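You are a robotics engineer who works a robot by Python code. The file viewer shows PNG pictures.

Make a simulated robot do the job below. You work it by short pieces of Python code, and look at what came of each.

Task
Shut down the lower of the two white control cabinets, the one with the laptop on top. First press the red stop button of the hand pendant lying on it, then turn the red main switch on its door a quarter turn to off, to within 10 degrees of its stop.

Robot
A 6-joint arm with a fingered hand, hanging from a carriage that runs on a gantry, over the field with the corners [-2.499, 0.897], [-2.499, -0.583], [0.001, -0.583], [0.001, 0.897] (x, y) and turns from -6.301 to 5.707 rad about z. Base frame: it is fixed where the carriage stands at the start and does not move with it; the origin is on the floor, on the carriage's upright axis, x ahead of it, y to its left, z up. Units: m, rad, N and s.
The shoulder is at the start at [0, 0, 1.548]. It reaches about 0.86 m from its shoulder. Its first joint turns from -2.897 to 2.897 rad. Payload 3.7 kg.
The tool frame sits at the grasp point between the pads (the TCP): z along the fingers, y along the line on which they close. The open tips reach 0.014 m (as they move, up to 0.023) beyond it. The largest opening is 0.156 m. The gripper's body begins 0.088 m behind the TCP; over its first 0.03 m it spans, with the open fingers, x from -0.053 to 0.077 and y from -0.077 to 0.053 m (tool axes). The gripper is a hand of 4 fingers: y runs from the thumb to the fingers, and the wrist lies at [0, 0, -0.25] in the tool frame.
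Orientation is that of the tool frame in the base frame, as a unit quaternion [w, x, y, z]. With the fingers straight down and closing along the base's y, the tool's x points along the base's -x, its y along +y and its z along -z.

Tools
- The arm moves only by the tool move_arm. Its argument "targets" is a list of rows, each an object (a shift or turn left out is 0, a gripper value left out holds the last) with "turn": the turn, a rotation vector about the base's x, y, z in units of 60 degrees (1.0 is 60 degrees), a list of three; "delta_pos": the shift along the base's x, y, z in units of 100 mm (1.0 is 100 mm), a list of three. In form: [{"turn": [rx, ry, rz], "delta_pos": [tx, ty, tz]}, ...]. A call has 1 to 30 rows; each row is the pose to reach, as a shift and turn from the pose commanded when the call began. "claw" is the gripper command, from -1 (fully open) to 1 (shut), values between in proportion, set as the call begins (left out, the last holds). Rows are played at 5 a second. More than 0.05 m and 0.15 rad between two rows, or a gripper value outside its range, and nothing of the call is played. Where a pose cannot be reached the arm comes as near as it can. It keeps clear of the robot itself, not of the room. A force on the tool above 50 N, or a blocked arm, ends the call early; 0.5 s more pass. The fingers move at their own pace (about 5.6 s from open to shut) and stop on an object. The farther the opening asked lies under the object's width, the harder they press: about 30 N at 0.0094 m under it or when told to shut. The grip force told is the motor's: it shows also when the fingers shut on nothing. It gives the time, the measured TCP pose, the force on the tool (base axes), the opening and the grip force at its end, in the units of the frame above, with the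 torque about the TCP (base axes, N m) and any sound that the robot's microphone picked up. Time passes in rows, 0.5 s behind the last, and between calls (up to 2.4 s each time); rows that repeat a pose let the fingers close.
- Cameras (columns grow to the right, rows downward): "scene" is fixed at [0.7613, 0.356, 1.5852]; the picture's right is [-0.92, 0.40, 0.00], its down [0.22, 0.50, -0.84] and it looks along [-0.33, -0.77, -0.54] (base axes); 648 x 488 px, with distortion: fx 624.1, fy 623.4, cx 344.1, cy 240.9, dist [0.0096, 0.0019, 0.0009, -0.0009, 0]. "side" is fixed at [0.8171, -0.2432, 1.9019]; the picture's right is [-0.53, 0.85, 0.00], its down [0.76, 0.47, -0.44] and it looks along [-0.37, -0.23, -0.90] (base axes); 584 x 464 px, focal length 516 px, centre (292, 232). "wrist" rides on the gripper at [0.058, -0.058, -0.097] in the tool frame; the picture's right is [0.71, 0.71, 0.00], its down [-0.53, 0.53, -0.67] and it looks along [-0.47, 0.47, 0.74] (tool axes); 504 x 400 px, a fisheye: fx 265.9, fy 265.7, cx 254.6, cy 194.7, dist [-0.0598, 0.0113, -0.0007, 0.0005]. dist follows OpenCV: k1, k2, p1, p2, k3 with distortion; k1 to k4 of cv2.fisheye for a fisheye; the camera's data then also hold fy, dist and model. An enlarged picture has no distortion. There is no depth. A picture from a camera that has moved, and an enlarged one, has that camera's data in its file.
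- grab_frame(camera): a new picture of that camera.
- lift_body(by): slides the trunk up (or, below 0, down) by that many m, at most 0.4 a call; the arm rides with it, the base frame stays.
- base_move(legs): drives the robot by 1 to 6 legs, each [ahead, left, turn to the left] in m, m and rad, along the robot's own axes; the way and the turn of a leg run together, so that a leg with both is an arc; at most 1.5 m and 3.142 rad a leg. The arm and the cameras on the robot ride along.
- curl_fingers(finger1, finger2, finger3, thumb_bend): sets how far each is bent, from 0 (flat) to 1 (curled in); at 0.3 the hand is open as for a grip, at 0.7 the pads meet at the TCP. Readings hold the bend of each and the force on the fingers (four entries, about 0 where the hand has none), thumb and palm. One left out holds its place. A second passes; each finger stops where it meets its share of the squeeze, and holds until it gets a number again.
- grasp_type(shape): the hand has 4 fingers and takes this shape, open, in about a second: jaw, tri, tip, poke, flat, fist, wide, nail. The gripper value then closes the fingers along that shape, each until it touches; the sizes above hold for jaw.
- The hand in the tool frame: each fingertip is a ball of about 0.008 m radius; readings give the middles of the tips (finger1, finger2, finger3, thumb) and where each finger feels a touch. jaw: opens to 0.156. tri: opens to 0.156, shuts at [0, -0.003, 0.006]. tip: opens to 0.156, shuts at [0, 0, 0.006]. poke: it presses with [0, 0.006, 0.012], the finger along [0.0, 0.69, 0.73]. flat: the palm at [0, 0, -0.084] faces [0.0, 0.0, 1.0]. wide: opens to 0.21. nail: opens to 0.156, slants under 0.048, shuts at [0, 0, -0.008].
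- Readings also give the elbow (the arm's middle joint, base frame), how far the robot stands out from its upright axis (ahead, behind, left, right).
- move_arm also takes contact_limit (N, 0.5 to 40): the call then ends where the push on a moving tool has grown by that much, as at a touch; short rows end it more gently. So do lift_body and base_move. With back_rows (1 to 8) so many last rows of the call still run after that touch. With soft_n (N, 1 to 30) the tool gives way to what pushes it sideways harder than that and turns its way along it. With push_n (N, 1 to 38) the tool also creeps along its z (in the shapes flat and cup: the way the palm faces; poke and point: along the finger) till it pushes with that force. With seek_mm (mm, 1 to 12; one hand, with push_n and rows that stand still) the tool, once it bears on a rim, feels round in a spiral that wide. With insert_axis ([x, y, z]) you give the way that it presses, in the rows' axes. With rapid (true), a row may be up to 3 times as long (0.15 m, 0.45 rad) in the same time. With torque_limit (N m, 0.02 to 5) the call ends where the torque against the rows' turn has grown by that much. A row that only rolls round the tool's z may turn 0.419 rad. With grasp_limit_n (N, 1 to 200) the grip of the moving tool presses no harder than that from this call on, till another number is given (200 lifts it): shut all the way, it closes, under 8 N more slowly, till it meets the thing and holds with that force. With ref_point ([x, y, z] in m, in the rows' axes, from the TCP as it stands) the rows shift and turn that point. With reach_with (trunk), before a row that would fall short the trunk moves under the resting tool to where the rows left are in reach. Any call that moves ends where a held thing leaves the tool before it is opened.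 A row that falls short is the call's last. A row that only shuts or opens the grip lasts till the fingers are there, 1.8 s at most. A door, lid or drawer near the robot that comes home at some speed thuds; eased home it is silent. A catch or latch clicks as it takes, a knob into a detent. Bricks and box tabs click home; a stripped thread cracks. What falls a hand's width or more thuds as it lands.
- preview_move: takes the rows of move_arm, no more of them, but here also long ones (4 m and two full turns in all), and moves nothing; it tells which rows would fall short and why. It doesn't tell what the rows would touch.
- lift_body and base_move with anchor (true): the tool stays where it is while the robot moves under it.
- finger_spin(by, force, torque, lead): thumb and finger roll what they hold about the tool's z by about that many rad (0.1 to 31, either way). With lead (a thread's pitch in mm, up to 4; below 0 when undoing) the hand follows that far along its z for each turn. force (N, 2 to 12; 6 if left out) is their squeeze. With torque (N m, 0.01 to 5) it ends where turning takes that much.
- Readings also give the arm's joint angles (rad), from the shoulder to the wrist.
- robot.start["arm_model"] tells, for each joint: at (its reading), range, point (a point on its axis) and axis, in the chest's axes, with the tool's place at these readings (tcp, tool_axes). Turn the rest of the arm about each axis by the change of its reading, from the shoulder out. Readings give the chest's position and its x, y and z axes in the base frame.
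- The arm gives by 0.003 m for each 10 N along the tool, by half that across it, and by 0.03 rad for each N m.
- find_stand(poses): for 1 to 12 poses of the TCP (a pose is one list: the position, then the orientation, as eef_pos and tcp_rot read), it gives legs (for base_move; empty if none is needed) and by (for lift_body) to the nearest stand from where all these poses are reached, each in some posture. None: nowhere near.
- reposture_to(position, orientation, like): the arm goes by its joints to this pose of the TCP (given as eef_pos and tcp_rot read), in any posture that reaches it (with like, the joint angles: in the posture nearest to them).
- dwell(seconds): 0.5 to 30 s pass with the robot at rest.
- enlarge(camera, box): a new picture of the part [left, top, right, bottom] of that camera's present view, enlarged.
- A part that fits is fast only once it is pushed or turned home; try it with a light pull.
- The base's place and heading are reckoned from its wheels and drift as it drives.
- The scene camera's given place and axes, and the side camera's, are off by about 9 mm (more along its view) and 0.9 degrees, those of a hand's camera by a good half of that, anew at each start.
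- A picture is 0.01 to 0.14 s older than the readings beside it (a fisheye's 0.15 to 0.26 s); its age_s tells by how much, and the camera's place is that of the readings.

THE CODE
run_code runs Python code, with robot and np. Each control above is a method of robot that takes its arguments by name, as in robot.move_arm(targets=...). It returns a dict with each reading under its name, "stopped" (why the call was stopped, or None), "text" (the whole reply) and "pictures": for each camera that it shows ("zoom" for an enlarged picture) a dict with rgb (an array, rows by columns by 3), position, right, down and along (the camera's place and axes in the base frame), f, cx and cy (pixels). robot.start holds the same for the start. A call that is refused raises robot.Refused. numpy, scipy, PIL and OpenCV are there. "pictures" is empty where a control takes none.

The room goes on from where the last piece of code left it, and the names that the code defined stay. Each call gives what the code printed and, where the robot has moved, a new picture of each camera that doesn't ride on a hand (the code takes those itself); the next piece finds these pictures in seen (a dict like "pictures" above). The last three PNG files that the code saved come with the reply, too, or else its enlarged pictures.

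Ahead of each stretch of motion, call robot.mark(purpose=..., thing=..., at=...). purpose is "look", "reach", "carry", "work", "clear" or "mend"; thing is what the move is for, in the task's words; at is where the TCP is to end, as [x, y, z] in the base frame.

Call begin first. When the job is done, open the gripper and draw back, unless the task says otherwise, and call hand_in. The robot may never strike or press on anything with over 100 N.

Request:
begin()

```text
The code runs in /workdir/runs/start0.
clock: 0.0
eef_pos: [0.1664, -0.4071, 0.9884]
tcp_rot: [0.0, 0.001, 1.0, 0.0]
force: [0.2, -0.5, -0.7]
wrist_torque: [-0.05, 0.0, 0.0]
opening: 0.1561
gripper_force: 0.1
shape: jaw
bend: [0.3, 0.3, 0.3, 0.3]
finger forces: [0.1, 0.0, 0.0, 0.0, 0.0, 0.1]
fingertips: [[0.0863, -0.0002, 0.0062], [-0.0003, 0.0863, 0.0062], [-0.0857, 0.0004, 0.0059], [-0.0006, -0.0858, 0.0059]]
joint angles: [1.323, 0.536, 0.0, 1.037, -1.011, -1.573, -1.883]
elbow: [0.0488, -0.1952, 1.275]
trunk travel left (down, up): [-0.614, 0.065]
robot x, y, heading: [0.0008, -0.0006, 0.005]
stands out: [0.289, 0.094, 0.094, 0.501]
chest position: [0.0007, 0.0004, 1.5477]
chest axes: [[1.0, 0.0, 0.0], [0.0, 1.0, 0.0], [0.0, 0.0, 1.0]]
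at 0 s; pictures: scene, side
```

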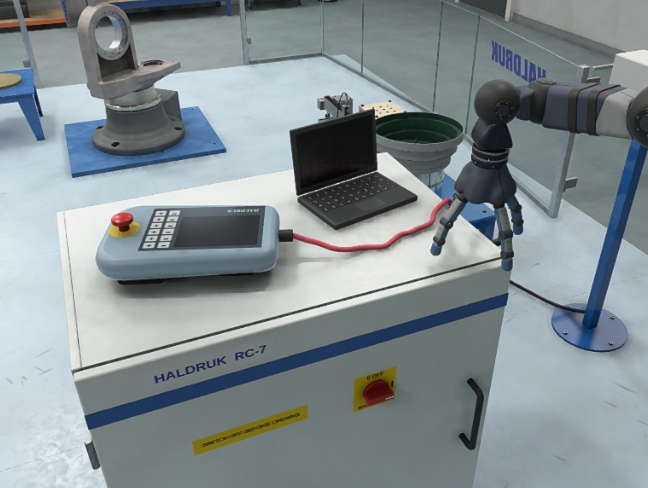

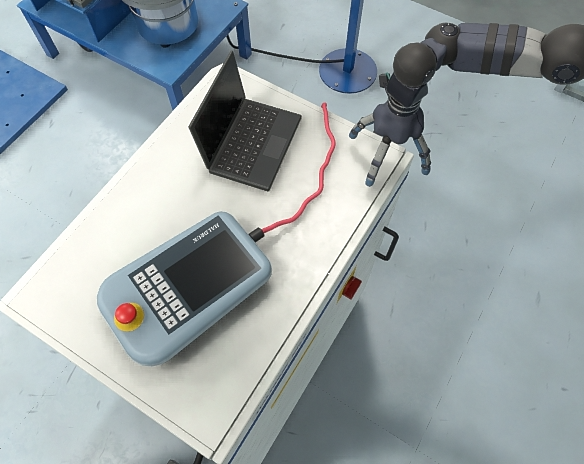

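```python
import numpy as np, cv2, json
from PIL import Image
s=robot.start
print(s.keys())
print(s['arm_model'])
for k,v in s['pictures'].items():
    print(k,{a:b for a,b in v.items() if a!='rgb'})
z1=robot.enlarge(camera='scene',box=[335,355,415,425]);Image.fromarray(z1['pictures']['zoom']['rgb']).save('z1.png')
print({a:b for a,b in z1['pictures']['zoom'].items() if a!='rgb'}, z1['text'])
z2=robot.enlarge(camera='side',box=[310,250,400,325]);Image.fromarray(z2['pictures']['zoom']['rgb']).save('z2.png')
w=robot.grab_frame(camera='wrist');Image.fromarray(w['pictures']['wrist']['rgb']).save('w.png')
print({a:b for a,b in w['pictures']['wrist'].items() if a!='rgb'})
```

```text
dict_keys(['stopped', 'text', 'clock', 'eef_pos', 'tcp_rot', 'force', 'wrist_torque', 'opening', 'gripper_force', 'shape', 'bend', 'finger forces', 'fingertips', 'joint angles', 'elbow', 'trunk travel left (down, up)', 'robot x, y, heading', 'stands out', 'chest position', 'chest axes', 'pictures', 'arm_model'])
{'at': [1.32348, 0.53547, 0.0, 1.03638, -1.01055, -1.57184, -1.88338], 'range': [[-2.86234, 2.86234], [-1.15192, 2.16421], [0.0, 0.0], [0.03491, 2.56563], [-1.46608, 1.46608], [-2.00713, 2.00713], [-3.00197, 3.00197]], 'point': [[0.0, 0.0, 0.0984], [0.0, 0.0, 0.0], [0.0127, -0.0504, -0.0876], [0.0498, -0.1972, -0.274], [0.0969, -0.3838, -0.3089], [0.1665, -0.4063, -0.3088], [0.1664, -0.4064, -0.3788]], 'axis': [[0.0, 0.0, -1.0], [-0.9696, -0.2448, 0.0], [0.0, 0.0, 0.0], [-0.9696, -0.2448, 0.0], [0.0003, -0.001, -1.0], [-0.3079, -0.9514, 0.0009], [-0.0008, -0.0007, -1.0]], 'slides': [False, False, False, False, False, False, False], 'tcp': [0.1663, -0.4065, -0.5592], 'tool_axes': [[-1.0, 0.0003, 0.0008], [0.0003, 1.0, -0.0007], [-0.0008, -0.0007, -1.0]]}
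scene {'position': array([0.7613, 0.356 , 1.5852]), 'right': array([-0.9183,  0.3959,  0.    ]), 'down': array([ 0.2151,  0.4989, -0.8395]), 'along': array([-0.3323, -0.771 , -0.5433]), 'f': 624.1, 'cx': 344.1, 'cy': 240.9, 'fy': 623.4, 'dist': array([ 0.0096,  0.0019,  0.0009, -0.0009,  0.    ]), 'model': 'radial', 'age_s': 0.07}
wrist {'position': array([ 0.1083, -0.464 ,  1.0844]), 'right': array([-7.054e-01,  7.088e-01,  1.000e-04]), 'down': array([0.5279, 0.5254, 0.6673]), 'along': array([ 0.4729,  0.4708, -0.7448]), 'f': 265.9, 'cx': 254.6, 'cy': 194.7, 'fy': 265.7, 'dist': array([-0.0598,  0.0113, -0.0007,  0.0005]), 'model': 'fisheye', 'age_s': 0.181}
side {'position': array([ 0.8171, -0.2432,  1.9019]), 'right': array([-0.5285,  0.8489,  0.    ]), 'down': array([ 0.7617,  0.4742, -0.4416]), 'along': array([-0.3749, -0.2334, -0.8972]), 'f': 516.0, 'cx': 292.0, 'cy': 232.0, 'age_s': 0.058}
{'position': array([0.7613, 0.356 , 1.5852]), 'right': array([-0.9183,  0.3959,  0.    ]), 'down': array([ 0.2151,  0.4989, -0.8395]), 'along': array([-0.3323, -0.771 , -0.5433]), 'f': 4358.3, 'cx': 108.1, 'cy': -797.3, 'age_s': 0.07} 6.98 times; it has an f, cx and cy of its own
{'position': array([ 0.1083, -0.464 ,  1.0844]), 'right': array([-7.054e-01,  7.088e-01,  1.000e-04]), 'down': array([0.5279, 0.5254, 0.6673]), 'along': array([ 0.4729,  0.4708, -0.7448]), 'f': 265.9, 'cx': 254.6, 'cy': 194.7, 'fy': 265.7, 'dist': array([-0.0598,  0.0113, -0.0007,  0.0005]), 'model': 'fisheye', 'age_s': 0.181}
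at 0 s; pictures: z1.png, z2.png, w.png
```

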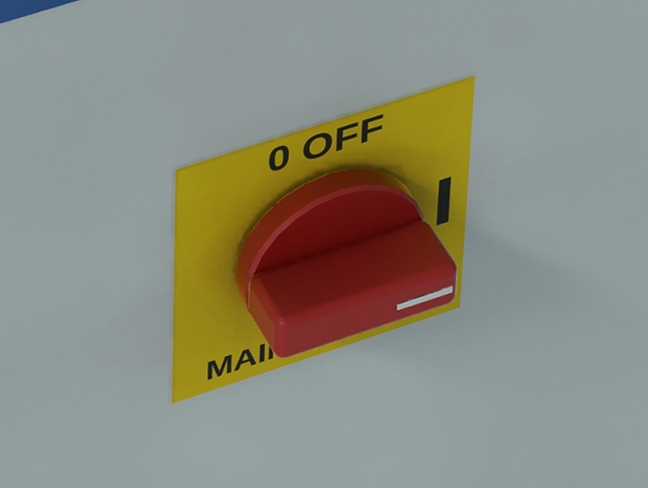

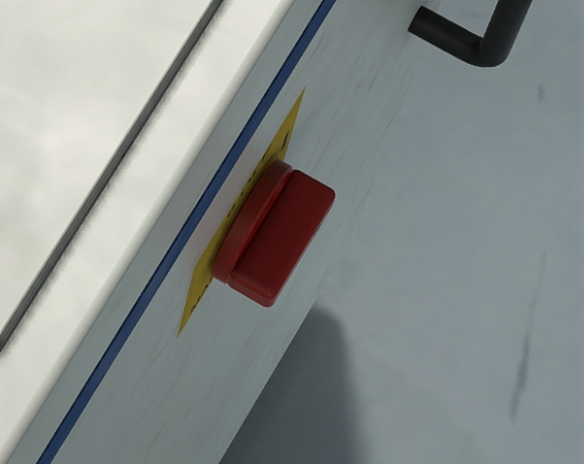

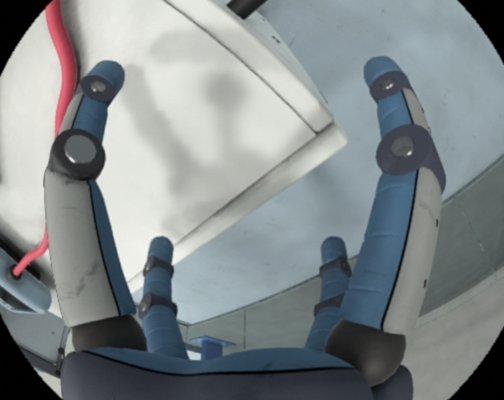

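```python
Z1=z1['pictures']['zoom'];Z2=z2['pictures']['zoom']
Z3=robot.enlarge(camera='scene',box=[85,195,165,255])['pictures']['zoom'];Image.fromarray(Z3['rgb']).save('z3.png')
Z4=robot.enlarge(camera='side',box=[88,283,168,347])['pictures']['zoom'];Image.fromarray(Z4['rgb']).save('z4.png')
def ray(c,u,v):
    fy=c.get('fy',c['f'])
    K=np.array([[c['f'],0,c['cx']],[0,fy,c['cy']],[0,0,1]])
    p=np.array([[[u,v]]],float)
    if c.get('model')=='fisheye': x,y=cv2.fisheye.undistortPoints(p,K,np.array(c['dist']))[0,0]
    elif 'dist' in c: x,y=cv2.undistortPoints(p,K,np.array(c['dist']))[0,0]
    else: x,y=(u-c['cx'])/c['f'],(v-c['cy'])/fy
    d=x*c['right']+y*c['down']+c['along'];return np.array(c['position']),d/np.linalg.norm(d)
def proj(c,P):
    P=np.atleast_2d(P)-c['position'];X=np.stack([P@c['right'],P@c['down'],P@c['along']],1)
    K=np.array([[c['f'],0,c['cx']],[0,c.get('fy',c['f']),c['cy']],[0,0,1]])
    if c.get('model')=='fisheye': return cv2.fisheye.projectPoints(X[None],np.zeros(3),np.zeros(3),K,np.array(c['dist']))[0][0]
    return cv2.projectPoints(X,np.zeros(3),np.zeros(3),K,np.array(c.get('dist',np.zeros(5))))[0][:,0]
def tri(*rs):
    A=np.zeros((3,3));b=np.zeros(3)
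    for o,d in rs:
        M=np.eye(3)-np.outer(d,d);A+=M;b+=M@o
    p=np.linalg.solve(A,b)
    return p,[np.linalg.norm(np.cross(p-o,d)) for o,d in rs]
np.set_printoptions(precision=4,suppress=True)
for n,a,b in [('TL',(176,169),(193,268)),('TR',(475,75),(304,88)),('BL',(172,403),(178,338)),('hfront L',(280,322),(270,304)),('hfront R',(456,263),(335,192))]:
    print(n,tri(ray(Z1,*a),ray(Z2,*b)))
```

```text
TL (array([ 0.4306, -0.3604,  0.7873]), [np.float64(0.0035105418446359947), np.float64(0.0035105418446359678)])
TR (array([ 0.3462, -0.3602,  0.7873]), [np.float64(0.003512867925894724), np.float64(0.0035128679258946403)])
BL (array([ 0.4302, -0.3599,  0.703 ]), [np.float64(0.004445950779513947), np.float64(0.004445950779513939)])
hfront L (array([ 0.4149, -0.3322,  0.7532]), [np.float64(0.002739888240072757), np.float64(0.002739888240072675)])
hfront R (array([ 0.3635, -0.3331,  0.7527]), [np.float64(0.003966690167912508), np.float64(0.00396669016791259)])
at 0 s; pictures: z3.png, z4.png
```

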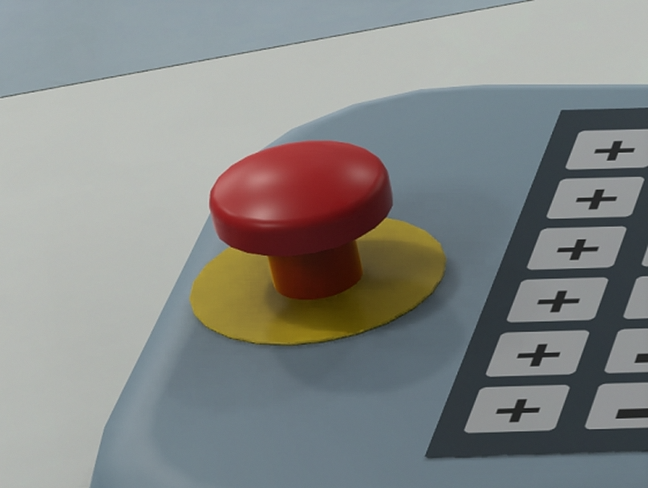

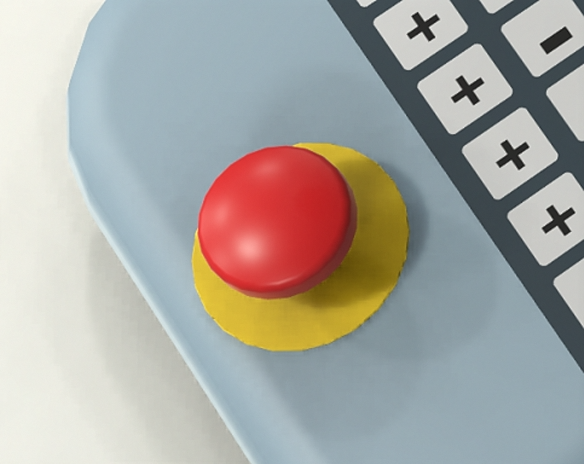

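```python
print('btn top',tri(ray(Z3,299,183),ray(Z4,274,219)))
print('yellow',tri(ray(Z3,318,281),ray(Z4,300,247)))
S=s['pictures']['scene'];D=s['pictures']['side'];W0=w['pictures']['wrist']
for n,a,b in [('front right',(513,260),(412,155)),('front left',(74,380),(222,470)),('back left',(57,212),(0,305))]:
    print(n,tri(ray(S,*a),ray(D,*b)))
from scipy.spatial.transform import Rotation as Rot
def Rq(q): return Rot.from_quat([q[1],q[2],q[3],q[0]])
def qR(R): q=R.as_quat(); return [q[3],q[0],q[1],q[2]]
tips0=np.array(s['eef_pos'])+Rq(s['tcp_rot']).apply(s['fingertips'])
Z5=robot.enlarge(camera='scene',box=[410,180,540,280])['pictures']['zoom']
Z6=robot.enlarge(camera='side',box=[335,105,445,195])['pictures']['zoom']
def mark(c,P,fn,sc=2):
    im=cv2.resize(c['rgb'],None,fx=sc,fy=sc,interpolation=cv2.INTER_CUBIC)
    if P is not None:
        for u,v in proj(c,P): cv2.drawMarker(im,(int((u+.5)*sc),int((v+.5)*sc)),(0,255,0),cv2.MARKER_CROSS,10,1)
    Image.fromarray(im).save(fn)
mark(Z5,tips0,'z5.png');mark(Z6,tips0,'z6.png');mark(W0,tips0,'w.png')
print(tips0,proj(Z5,tips0),proj(Z6,tips0),proj(W0,tips0))
```

```text
btn top (array([ 0.7443, -0.6266,  1.0449]), [np.float64(0.0020530053002883477), np.float64(0.002053005300288359)])
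yellow (array([ 0.7445, -0.6275,  1.0205]), [np.float64(0.002352765952325633), np.float64(0.002352765952325563)])
front right (array([ 0.1212, -0.3653,  0.9531]), [np.float64(0.0016062816078677585), np.float64(0.0016062816078678294)])
front left (array([ 0.8573, -0.3542,  0.9613]), [np.float64(0.0008800278163725425), np.float64(0.0008800278163725967)])
back left (array([ 0.8554, -0.8893,  0.9421]), [np.float64(0.006410069789169692), np.float64(0.006410069789169799)])
[[ 0.0801 -0.4071  0.9822]
 [ 0.1669 -0.3208  0.9822]
 [ 0.2521 -0.4069  0.9825]
 [ 0.1668 -0.4929  0.9825]] [[546.7715 241.0704]
 [493.0955 415.0974]
 [150.3587 341.3598]
 [227.1031 180.0178]] [[371.1312 111.0323]
 [466.5592 346.6067]
 [181.9341 402.4522]
 [ 97.6749 164.4881]] [[396.0753  69.7462]
 [342.3598 250.0211]
 [165.5914 250.0454]
 [110.2011  72.5873]]
at 0 s; pictures: z5.png, z6.png, w.png
```

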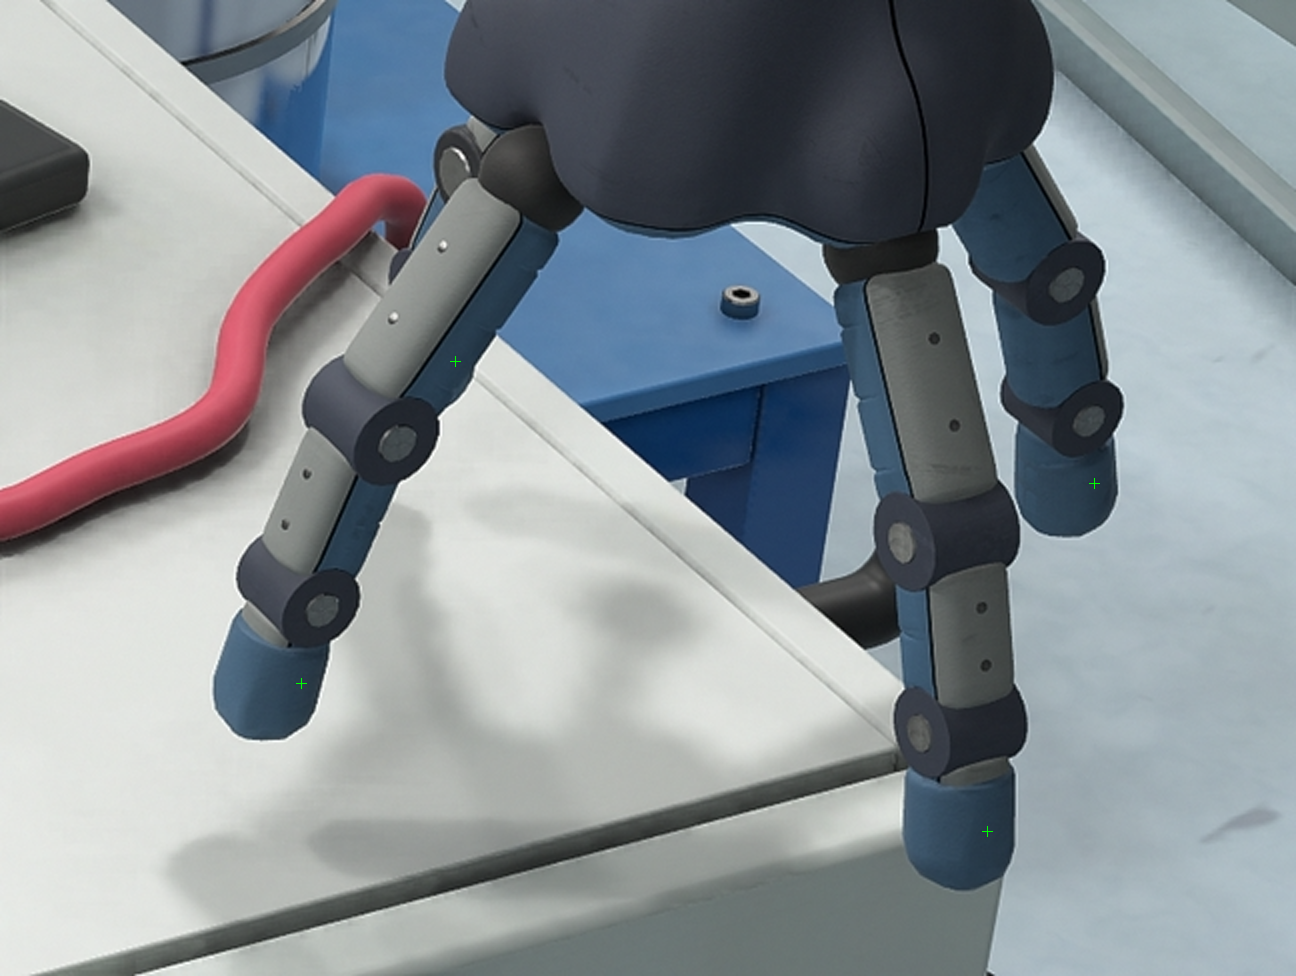

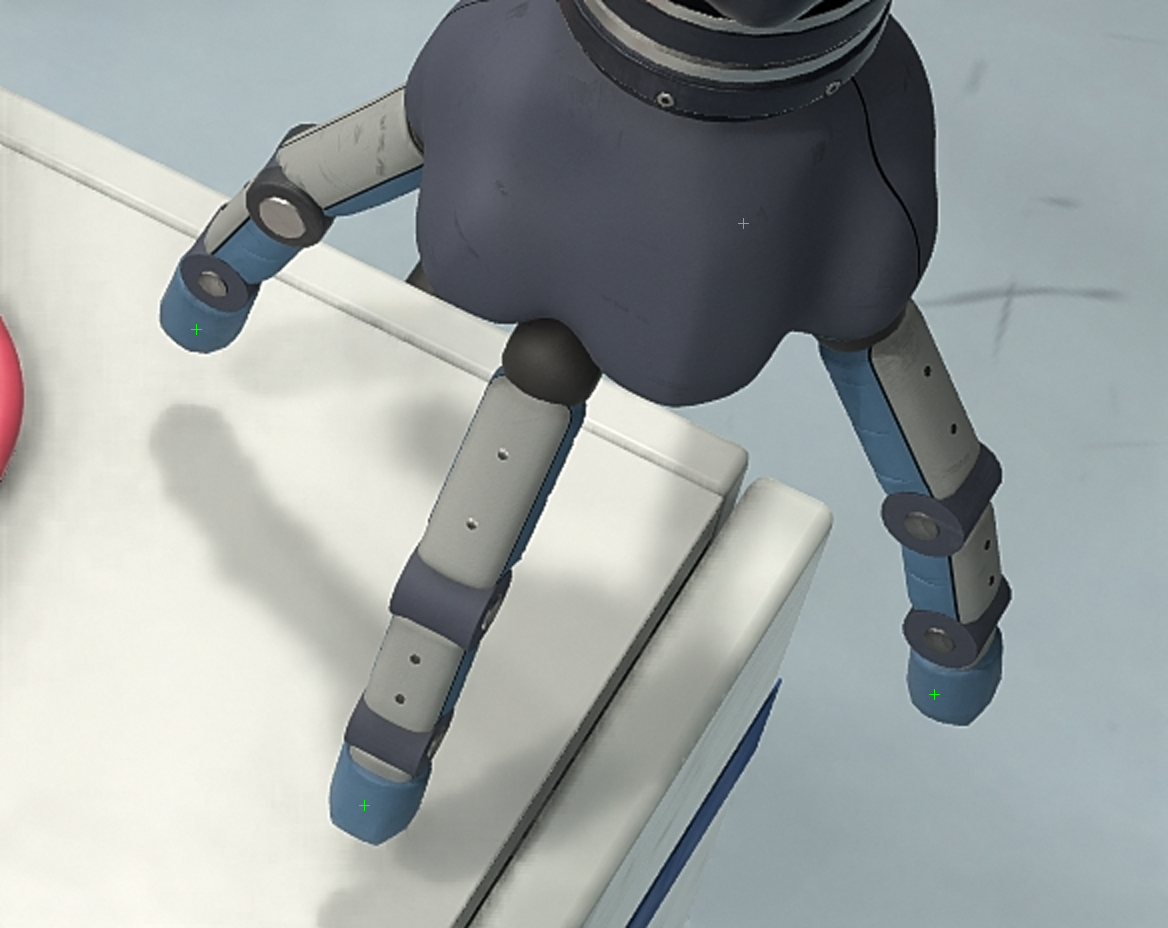

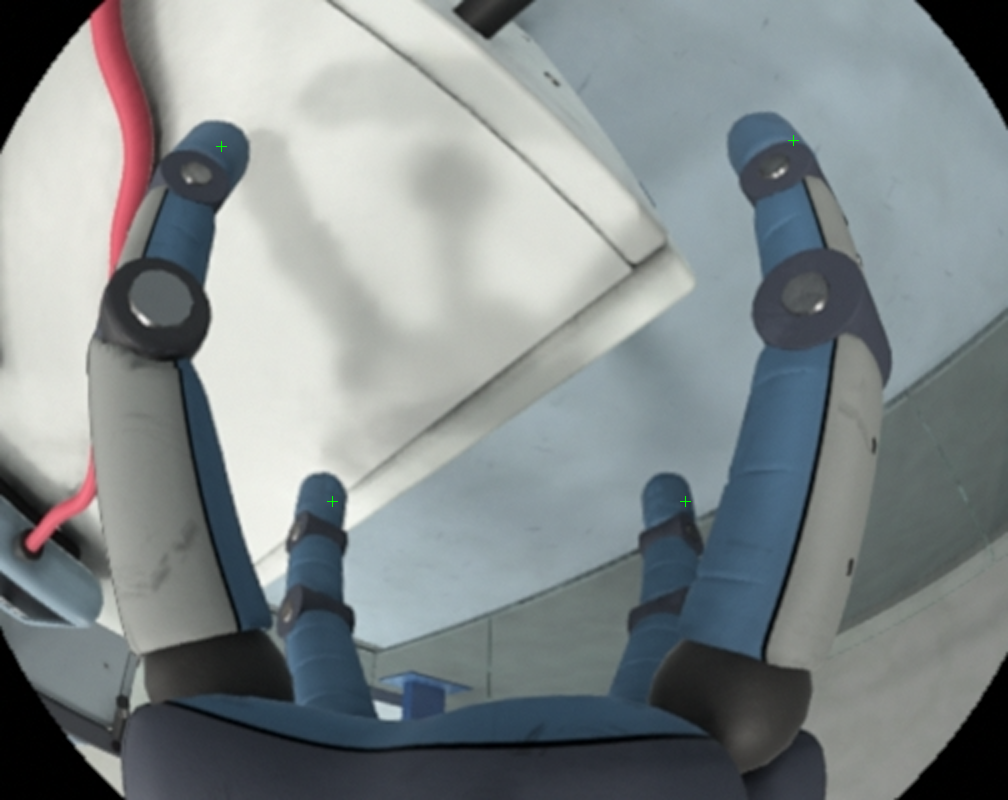

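```python
from scipy.optimize import least_squares
AM=s['arm_model'];q0=np.array(AM['at']);PT=np.array(AM['point']);AX=np.array(AM['axis']);RG=np.array(AM['range'])
def fk(q,chest=(0,0,1.5477),yaw=0):
    R=Rot.from_rotvec([0,0,yaw]).as_matrix();t=np.array(chest,float);pts=[]
    for i in range(7):
        pts.append(R@PT[i]+t)
        if i==2: continue
        Ri=Rot.from_rotvec(AX[i]/np.linalg.norm(AX[i])*(q[i]-q0[i])).as_matrix()
        t=t+R@(PT[i]-Ri@PT[i]);R=R@Ri
    return R@np.array(AM['tcp'])+t,R@np.array(AM['tool_axes']).T,np.array(pts)
IDX=[0,1,3,4,5,6]
def ik(p,R,chest,seed,yaw=0):
    def f(x):
        q=np.zeros(7);q[IDX]=x;pp,RR,_=fk(q,chest,yaw)
        return np.r_[pp-p,0.3*Rot.from_matrix(RR@R.T).as_rotvec()]
    r=least_squares(f,np.clip(np.array(seed)[IDX],RG[IDX,0]+1e-3,RG[IDX,1]-1e-3),bounds=(RG[IDX,0],RG[IDX,1]))
    q=np.zeros(7);q[IDX]=r.x;return q,np.linalg.norm(r.fun)
for n,a,b in [('lap top L',(289,130),(189,126)),('lap top R',(374,109),(232,50)),('lap front L',(336,226),(270,189)),('lap front R',(417,196),(302,115)),('post base',(590,325),(349,70)),('handle top',(481,394),(397,236))]:
    print(n,tri(ray(S,*a),ray(D,*b)))
btn=np.array([0.745,-0.627,1.045])
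def Rpoke(az,tilt):
    # tool z leans from straight down toward azimuth az ; tool y points back and down
    h=np.array([np.cos(az),np.sin(az),0]);z=np.sin(tilt)*h+np.array([0,0,-np.cos(tilt)]);y=-np.cos(tilt)*h+np.array([0,0,-np.sin(tilt)])
    return np.stack([np.cross(y,z),y,z],1)
for az in (0,-0.3,-0.6):
    R=Rpoke(az,np.radians(43))
    r=robot.find_stand(poses=[list(btn+[0,0,dz])+qR(Rot.from_matrix(R)) for dz in (0.06,-0.01)]);print(az,r['text'])
def Rsw(a):
    z=np.array([0,-1.,0]);y=Rot.from_rotvec([0,a,0]).apply([0,0,1.]);return np.stack([np.cross(y,z),y,z],1)
for a in (0,np.pi/2,np.pi,-np.pi/2):
    r=robot.find_stand(poses=[[0.388,y,0.745]+qR(Rot.from_matrix(Rsw(a+b))) for y in (-0.335,-0.25) for b in (0,np.pi/2)]);print(a,r['text'])
```

```text
lap top L (array([ 0.4029, -0.736 ,  1.1063]), [np.float64(0.005308582197014678), np.float64(0.005308582197014408)])
lap top R (array([ 0.1973, -0.78  ,  1.1034]), [np.float64(0.005680259807677949), np.float64(0.005680259807677832)])
lap front L (array([ 0.3702, -0.5793,  0.9658]), [np.float64(0.004986512642653014), np.float64(0.004986512642652995)])
lap front R (array([ 0.1691, -0.6241,  0.9656]), [np.float64(0.00612422697639345), np.float64(0.006124226976393194)])
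post base (array([-0.8488, -0.9631,  0.0087]), [np.float64(0.009438828764101683), np.float64(0.009438828764101764)])
handle top (array([ 0.1777, -0.3208,  0.684 ]), [np.float64(0.004443866685752457), np.float64(0.004443866685752382)])
0 legs: [[0.0, -0.5802, 0.0]]
by: -0.3
-0.3 legs: None
by: None
-0.6 legs: None
by: None
0 legs: [[0.0, 0.15, 0.0]]
by: -0.6
1.5707963267948966 legs: [[0.0, 0.15, 0.0]]
by: -0.6
3.141592653589793 legs: [[0.0, 0.15, 0.0]]
by: -0.6
-1.5707963267948966 legs: [[0.0, 0.15, 0.0]]
by: -0.6
at 0 s; pictures: scene, side
```

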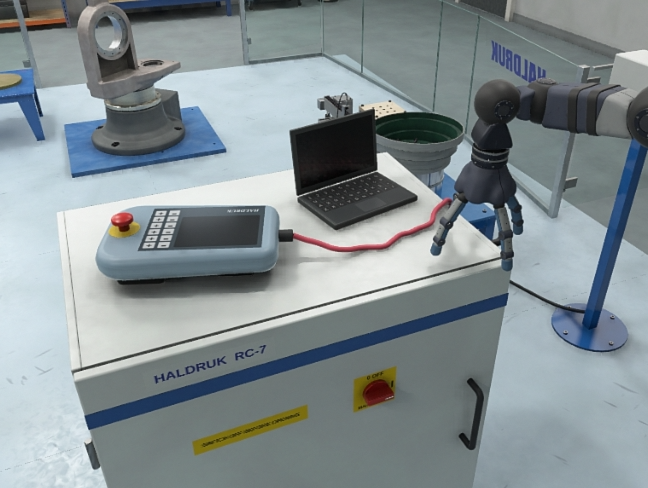

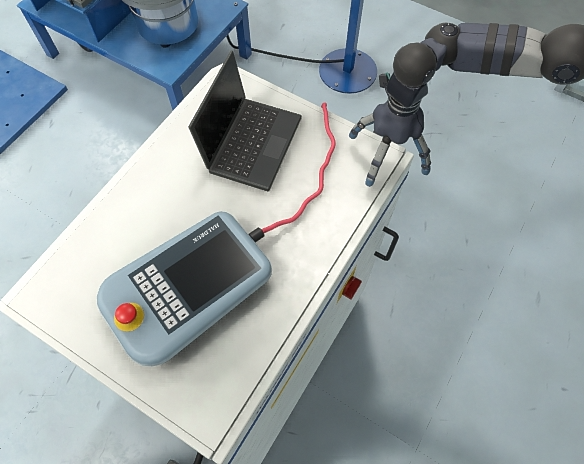

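```python
seed=[0,1.2,0,0.5,0,-1,-1.57]
for zc in (1.25,1.3,1.35):
  for tilt in (36,40,43,47):
    R=Rpoke(-0.06,np.radians(tilt));out=[]
    for dz in (0.05,-0.015):
        q,e=ik(btn+[0,0,dz]-R@[0,0.006,0.012],R,(0,-0.58,zc),seed);out.append((q.round(2),round(e,4)))
    print(zc,tilt,out,fk(q,(0,-0.58,zc))[2][3])
print()
for zc in (0.95,1.0,1.05,1.1):
  for yc in (-0.1,0,0.1,0.2):
    out=[]
    for y in (-0.25,-0.338):
        q,e=ik(np.array([0.388,y,0.745]),Rsw(np.pi*0.75),(0,yc,zc),[0.3,0.4,0,1.1,1.0,0,-1.5]);out.append((q.round(2),round(e,4)))
    print(zc,yc,out)
```

```text
1.25 36 [(array([ 0.09,  1.41,  0.  ,  0.6 , -0.17, -1.38, -3.  ]), np.float64(0.0045)), (array([ 0.1 ,  1.27,  0.  ,  0.67, -0.17, -1.31, -3.  ]), np.float64(0.0076))] [ 0.333  -0.6121  1.183 ]
1.25 40 [(array([ 0.09,  1.3 ,  0.  ,  0.81, -0.16, -1.41, -3.  ]), np.float64(0.0024)), (array([ 0.1 ,  1.18,  0.  ,  0.84, -0.17, -1.32, -3.  ]), np.float64(0.0063))] [ 0.3255 -0.6111  1.1525]
1.25 43 [(array([ 0.09,  1.24,  0.  ,  0.92, -0.16, -1.41, -3.  ]), np.float64(0.002)), (array([ 0.1 ,  1.12,  0.  ,  0.94, -0.17, -1.31, -3.  ]), np.float64(0.0061))] [ 0.3191 -0.6107  1.1332]
1.25 47 [(array([ 0.09,  1.16,  0.  ,  1.05, -0.16, -1.39, -3.  ]), np.float64(0.0022)), (array([ 0.1 ,  1.05,  0.  ,  1.05, -0.17, -1.28, -3.  ]), np.float64(0.0067))] [ 0.31   -0.6105  1.1108]
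1.3 36 [(array([ 0.09,  1.3 ,  0.  ,  0.66, -0.17, -1.33, -3.  ]), np.float64(0.0066)), (array([ 0.1 ,  1.19,  0.  ,  0.66, -0.17, -1.22, -3.  ]), np.float64(0.012))] [ 0.3264 -0.6134  1.2064]
1.3 40 [(array([ 0.09,  1.2 ,  0.  ,  0.84, -0.17, -1.34, -3.  ]), np.float64(0.0052)), (array([ 0.1 ,  1.1 ,  0.  ,  0.82, -0.17, -1.22, -3.  ]), np.float64(0.0107))] [ 0.3172 -0.6126  1.1784]
1.3 43 [(array([ 0.09,  1.14,  0.  ,  0.94, -0.17, -1.33, -3.  ]), np.float64(0.005)), (array([ 0.1 ,  1.05,  0.  ,  0.91, -0.17, -1.2 , -3.  ]), np.float64(0.0107))] [ 0.3096 -0.6122  1.1603]
1.3 47 [(array([ 0.1 ,  1.07,  0.  ,  1.06, -0.17, -1.31, -3.  ]), np.float64(0.0055)), (array([ 0.11,  0.98,  0.  ,  1.01, -0.17, -1.17, -3.  ]), np.float64(0.0113))] [ 0.2993 -0.6119  1.1392]
1.35 36 [(array([ 0.1 ,  1.21,  0.  ,  0.67, -0.17, -1.25, -3.  ]), np.float64(0.0105)), (array([ 0.11,  1.13,  0.  ,  0.62, -0.17, -1.11, -3.  ]), np.float64(0.0183))] [ 0.3198 -0.6147  1.2362]
1.35 40 [(array([ 0.1 ,  1.12,  0.  ,  0.83, -0.17, -1.25, -3.  ]), np.float64(0.0092)), (array([ 0.11,  1.05,  0.  ,  0.75, -0.18, -1.1 , -3.  ]), np.float64(0.0168))] [ 0.3097 -0.6141  1.2108]
1.35 43 [(array([ 0.1 ,  1.07,  0.  ,  0.92, -0.17, -1.24, -3.  ]), np.float64(0.0092)), (array([ 0.11,  0.99,  0.  ,  0.84, -0.18, -1.08, -3.  ]), np.float64(0.0167))] [ 0.3014 -0.6136  1.1936]
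1.35 47 [(array([ 0.1 ,  1.  ,  0.  ,  1.03, -0.17, -1.2 , -3.  ]), np.float64(0.0098)), (array([ 0.11,  0.92,  0.  ,  0.94, -0.18, -1.04, -3.  ]), np.float64(0.0174))] [ 0.2902 -0.6132  1.1736]

0.95 -0.1 [(array([-0.27,  0.31,  0.  ,  1.85,  1.47,  0.13, -2.98]), np.float64(0.123)), (array([-0.11,  0.37,  0.  ,  1.77,  1.47,  0.06, -2.93]), np.float64(0.0729))]
0.95 0 [(array([-0.09,  0.38,  0.  ,  1.76,  1.47,  0.04, -2.93]), np.float64(0.0661)), (array([ 0.06,  0.5 ,  0.  ,  1.6 ,  1.47, -0.03, -2.88]), np.float64(0.0174))]
0.95 0.1 [(array([ 0.09,  0.51,  0.  ,  1.57,  1.47, -0.04, -2.87]), np.float64(0.0109)), (array([ 0.29,  0.59,  0.  ,  1.41,  1.31, -0.12, -2.77]), np.float64(0.0))]
0.95 0.2 [(array([ 0.31,  0.6 ,  0.  ,  1.39,  1.28, -0.13, -2.76]), np.float64(0.0)), (array([ 0.5 ,  0.72,  0.  ,  1.12,  1.08, -0.13, -2.59]), np.float64(0.0))]
1.0 -0.1 [(array([-0.25,  0.26,  0.  ,  1.71,  1.47,  0.09, -2.77]), np.float64(0.1286)), (array([-0.1 ,  0.32,  0.  ,  1.63,  1.47,  0.03, -2.74]), np.float64(0.0751))]
1.0 0 [(array([-0.08,  0.33,  0.  ,  1.61,  1.47,  0.03, -2.73]), np.float64(0.0679)), (array([ 0.06,  0.46,  0.  ,  1.43,  1.47, -0.02, -2.68]), np.float64(0.0161))]
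1.0 0.1 [(array([ 0.08,  0.48,  0.  ,  1.4 ,  1.47, -0.02, -2.66]), np.float64(0.0092)), (array([ 0.29,  0.56,  0.  ,  1.24,  1.29, -0.06, -2.57]), np.float64(0.0))]
1.0 0.2 [(array([ 0.31,  0.57,  0.  ,  1.21,  1.26, -0.07, -2.56]), np.float64(0.0)), (array([ 0.5 ,  0.72,  0.  ,  0.91,  1.07, -0.03, -2.41]), np.float64(0.0))]
1.05 -0.1 [(array([-0.24,  0.24,  0.  ,  1.54,  1.47,  0.04, -2.57]), np.float64(0.1319)), (array([-0.1 ,  0.3 ,  0.  ,  1.45,  1.47,  0.02, -2.54]), np.float64(0.0764))]
1.05 0 [(array([-0.08,  0.32,  0.  ,  1.43,  1.47,  0.01, -2.53]), np.float64(0.0689)), (array([ 0.06,  0.45,  0.  ,  1.21,  1.47, -0.01, -2.45]), np.float64(0.0154))]
1.05 0.1 [(array([ 0.08,  0.48,  0.  ,  1.17,  1.47, -0.01, -2.43]), np.float64(0.0083)), (array([ 0.29,  0.57,  0.  ,  0.99,  1.28,  0.  , -2.34]), np.float64(0.0))]
1.05 0.2 [(array([ 0.32,  0.59,  0.  ,  0.96,  1.26,  0.01, -2.33]), np.float64(0.0)), (array([ 0.5 ,  0.82,  0.  ,  0.46,  1.08,  0.14, -2.1 ]), np.float64(0.0))]
1.1 -0.1 [(array([-0.23,  0.25,  0.  ,  1.32,  1.47,  0.  , -2.36]), np.float64(0.133)), (array([-0.09,  0.32,  0.  ,  1.22,  1.47, -0.  , -2.32]), np.float64(0.0768))]
1.1 0 [(array([-0.07,  0.33,  0.  ,  1.19,  1.47, -0.  , -2.31]), np.float64(0.0692)), (array([ 0.06,  0.49,  0.  ,  0.9 ,  1.47,  0.01, -2.18]), np.float64(0.0156))]
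1.1 0.1 [(array([ 0.08,  0.53,  0.  ,  0.82,  1.47,  0.02, -2.14]), np.float64(0.0087)), (array([ 0.29,  0.71,  0.  ,  0.42,  1.31,  0.12, -1.93]), np.float64(0.0))]
1.1 0.2 [(array([ 0.31,  0.76,  0.  ,  0.31,  1.29,  0.15, -1.88]), np.float64(0.0012)), (array([ 0.52,  0.81,  0.  ,  0.31,  1.05,  0.21, -1.96]), np.float64(0.0195))]
at 0 s; pictures: none, as the robot has not moved
```

```python
h=lambda u,v:(u/2-.25,v/2-.25)
print('tip3',tri(ray(Z5,*h(268,690)),ray(Z6,*h(376,803))),tips0[2])
print('tip2',tri(ray(Z5,*h(959,838)),ray(Z6,*h(955,684))),tips0[1])
print('plate corner',tri(ray(Z5,*h(893,748)),ray(Z6,*h(723,495))))
print('plate corner +wrist',tri(ray(Z5,*h(893+30,748-5)),ray(Z6,*h(723-16,495+6)),ray(W0,*h(633+12,266+4))))
Rz=lambda a:Rot.from_rotvec([0,0,a]).as_matrix()
def rows_to(p0,R0,ctrl,R1,n,rs=0.,re=1.):
    # Bezier path through control points, eased; turn runs from rs to re
    from math import comb
    P=np.array([p0]+list(ctrl));k=len(P)-1;rv=Rot.from_matrix(R1@R0.T).as_rotvec();rows=[];poses=[]
    for i in range(1,n+1):
        t=i/n;t=0.35*t+0.65*(3*t*t-2*t**3)
        p=sum(comb(k,j)*t**j*(1-t)**(k-j)*P[j] for j in range(k+1));u=np.clip((t-rs)/(re-rs),0,1)
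        rows.append({'delta_pos':list(map(float,(p-p0)*10)),'turn':list(map(float,rv*u/(np.pi/3)))});poses.append((p,Rot.from_rotvec(rv*u).as_matrix()@R0))
    return rows,poses
p0=np.array(s['eef_pos']);R0=Rq(s['tcp_rot']).as_matrix()
az1=-0.8;R1=Rpoke(az1,np.radians(42))@Rz(np.pi/4);p1=np.array([0.70*np.cos(az1),0.70*np.sin(az1),1.14])
rows1,poses=rows_to(p0,R0,[p0+[0.03,0,0.13],p1],R1,14,0.1,1)
q=np.array(s['joint angles'])
for p,R in poses:
    q,e=ik(p,R,(0,0,1.5477),q);print(p,q.round(2),round(e,4))
print(robot.preview_move(targets=rows1)['text'])
q,e=ik(p1,R1,(0,0,1.30),q);print(q,e,fk(q,(0,0,1.3))[2][3])
for dz in (0.05,-0.02):
    R=Rpoke(-0.116,np.radians(42))@Rz(np.pi/4);q,e=ik(btn+[0,0,dz],R,(-0.005,-0.54,1.30),q,0.684);print(q,e,fk(q,(-0.005,-0.54,1.30),0.684)[2][3])
```

```text
tip3 (array([ 0.2567, -0.4049,  0.9859]), [np.float64(0.003769677211397694), np.float64(0.003769677211397685)]) [ 0.2521 -0.4069  0.9825]
tip2 (array([ 0.1704, -0.3185,  0.986 ]), [np.float64(0.0044049017912495565), np.float64(0.0044049017912495955)]) [ 0.1669 -0.3208  0.9822]
plate corner (array([ 0.1314, -0.3841,  0.9537]), [np.float64(0.005471448250594314), np.float64(0.005471448250594307)])
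plate corner +wrist (array([ 0.1299, -0.3851,  0.9524]), [np.float64(0.001818607627357279), np.float64(0.0024298924068585984), np.float64(0.0018384104697993582)])
[ 0.1688 -0.4072  0.9972] [ 1.33  0.58  0.    0.99 -1.17 -1.57 -1.73] 0.0
[ 0.1735 -0.4078  1.01  ] [ 1.33  0.64  0.    0.94 -1.36 -1.57 -1.54] 0.0
[ 0.1815 -0.4093  1.0254] [ 1.33  0.66  0.    0.95 -1.47 -1.55 -1.43] 0.0054
[ 0.1938 -0.4121  1.0422] [ 1.31  0.65  0.    1.   -1.47 -1.52 -1.41] 0.015
[ 0.2111 -0.4165  1.0594] [ 1.29  0.64  0.    1.08 -1.47 -1.5  -1.39] 0.0209
[ 0.2338 -0.4228  1.0761] [ 1.26  0.63  0.    1.17 -1.47 -1.47 -1.35] 0.0214
[ 0.2617 -0.4309  1.0913] [ 1.23  0.62  0.    1.24 -1.47 -1.44 -1.31] 0.0153
[ 0.2943 -0.4407  1.1046] [ 1.19  0.63  0.    1.3  -1.47 -1.42 -1.26] 0.0027
[ 0.3303 -0.4518  1.1157] [ 1.12  0.6   0.    1.36 -1.12 -1.41 -1.54] 0.0
[ 0.368  -0.4636  1.1244] [ 1.02  0.57  0.    1.37 -0.59 -1.37 -1.96] 0.0
[ 0.4053 -0.4755  1.1309] [ 0.92  0.6   0.    1.29 -0.24 -1.27 -2.23] 0.0
[ 0.4395 -0.4865  1.1355] [ 0.86  0.66  0.    1.16 -0.09 -1.16 -2.32] 0.0
[ 0.4679 -0.4957  1.1384] [ 0.82  0.73  0.    1.02 -0.03 -1.04 -2.35] 0.0
[ 0.4877 -0.5021  1.14  ] [ 0.8   0.78  0.    0.89 -0.   -0.95 -2.36] 0.0
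would fall short: row 3, 4, 5, 6, 7, 8 (row 3: joint 4 at its end (1 is at the shoulder); short by 0.009 m and 0.017 rad; another posture of the arm reaches the last pose; with reach_with the robot looks for a place from which the rows are in reach)
fingertips at the last pose, as now bent (base frame): [[0.415, -0.514, 1.095], [0.502, -0.43, 1.095], [0.566, -0.494, 1.176], [0.478, -0.579, 1.176]]
[ 0.8     1.0748  0.      1.2522  0.0001 -1.5939 -2.3563] 5.081457709626494e-11 [ 0.2196 -0.2261  1.1694]
[ 0.7991  1.2012  0.      0.7689  0.0017 -1.237  -2.3571] 2.3489592090001046e-09 [ 0.322  -0.5778  1.2101]
[ 0.7992  1.1214  0.      0.6813  0.001  -1.0695 -2.3564] 1.382716716787528e-08 [ 0.3139 -0.5769  1.1842]
at 0 s; pictures: scene, side
```

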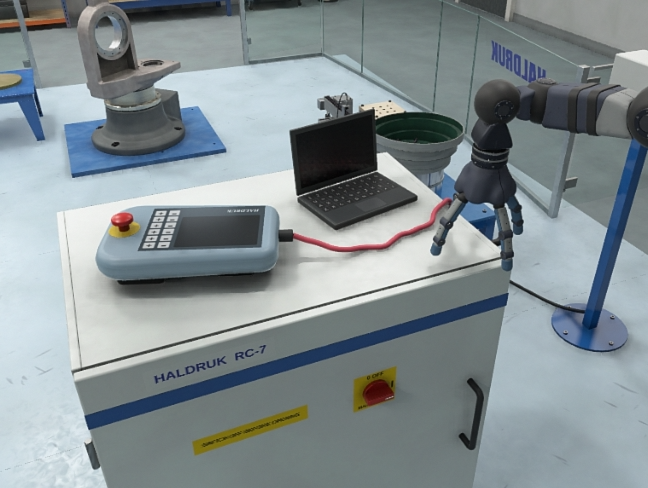

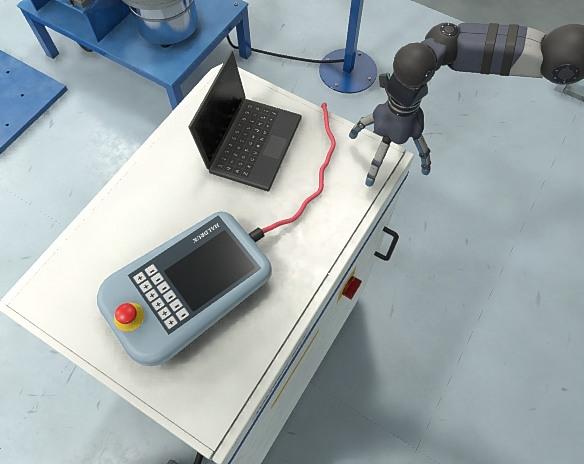

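```python
robot.mark(purpose='reach',thing='red stop button of the hand pendant',at=[0.74,-0.628,1.085])
r=robot.grasp_type(shape='poke');print(r['text'])
def ease(t): return 0.35*t+0.65*(3*t*t-2*t**3)
def mkrows(p0,R0,poses): return [{'delta_pos':list(map(float,(p-p0)*10)),'turn':list(map(float,Rot.from_matrix(R@R0.T).as_rotvec()/(np.pi/3)))} for p,R in poses]
qg,e=ik(p1,R1,(0,0,1.5477),[0.8,0.78,0,0.89,0,-0.95,-2.36])
poses=[]
for i in range(1,14):
    t=ease(i/13);p,R,_=fk(q0+(qg-q0)*t);poses.append((p,R));print(p,(p+(R@np.array(r['fingertips']).T).T)[:,2])
rows1=mkrows(p0,R0,poses);print(robot.preview_move(targets=rows1)['text'])
Z5b=robot.enlarge(camera='scene',box=[410,180,540,280])['pictures']['zoom']
Z6b=robot.enlarge(camera='side',box=[335,105,445,195])['pictures']['zoom']
tipsw=lambda r:np.array(r['eef_pos'])+Rq(r['tcp_rot']).apply(r['fingertips'])
mark(Z5b,tipsw(r),'z5.png');mark(Z6b,tipsw(r),'z6.png');mark(robot.grab_frame(camera='wrist')['pictures']['wrist'],tipsw(r),'w.png')
```

```text
clock: 1.6
eef_pos: [0.1664, -0.4071, 0.9885]
tcp_rot: [0.0, 0.001, 1.0, 0.0]
force: [-0.9, -1.3, -0.7]
wrist_torque: [-0.02, -0.02, -0.02]
opening: 0.0002
gripper_force: 0.1
shape: poke
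bend: [0.77, 0.76, 0.77, 0.91]
finger forces: [0.0, 0.0, 0.0, 0.0, 0.1, 0.0]
fingertips: [[0.0218, 0.0002, -0.0305], [0.0003, 0.0219, -0.0274], [-0.022, 0.0002, -0.0312], [0.0007, 0.0006, 0.0051]]
joint angles: [1.323, 0.536, 0.0, 1.037, -1.011, -1.573, -1.883]
elbow: [0.0488, -0.1952, 1.275]
trunk travel left (down, up): [-0.614, 0.065]
robot x, y, heading: [0.0008, -0.0006, 0.005]
stands out: [0.289, 0.094, 0.094, 0.489]
chest position: [0.0007, 0.0004, 1.5477]
chest axes: [[1.0, 0.0, 0.0], [0.0, 1.0, 0.0], [0.0, 0.0, 1.0]]
[ 0.1801 -0.4113  0.9915] [1.0215 1.0186 1.0232 0.9863]
[ 0.2009 -0.4186  0.9964] [1.0255 1.023  1.0288 0.9912]
[ 0.2275 -0.4277  1.0034] [1.0314 1.0293 1.0366 0.9982]
[ 0.2582 -0.4382  1.0127] [1.0393 1.0376 1.0467 1.0075]
[ 0.2916 -0.4493  1.0243] [1.0493 1.0479 1.0591 1.0191]
[ 0.326  -0.4604  1.0381] [1.0613 1.0601 1.0734 1.033 ]
[ 0.3598 -0.4709  1.0538] [1.0751 1.0739 1.0894 1.0488]
[ 0.3916 -0.4802  1.0707] [1.0901 1.0888 1.1063 1.0658]
[ 0.4201 -0.4878  1.0881] [1.1055 1.104  1.1234 1.0832]
[ 0.4445 -0.4937  1.1048] [1.1204 1.1187 1.1396 1.1   ]
[ 0.4641 -0.498   1.1197] [1.1339 1.1319 1.1541 1.1151]
[ 0.4786 -0.5007  1.1318] [1.1449 1.1426 1.1657 1.1274]
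[ 0.4877 -0.5021  1.14  ] [1.1523 1.1499 1.1735 1.1356]
every row is in reach
fingertips at the last pose, as now bent (base frame): [[0.454, -0.489, 1.153], [0.478, -0.469, 1.15], [0.492, -0.484, 1.173], [0.49, -0.504, 1.136]]
at 2 s; pictures: scene, side, z5.png, z6.png, w.png
```

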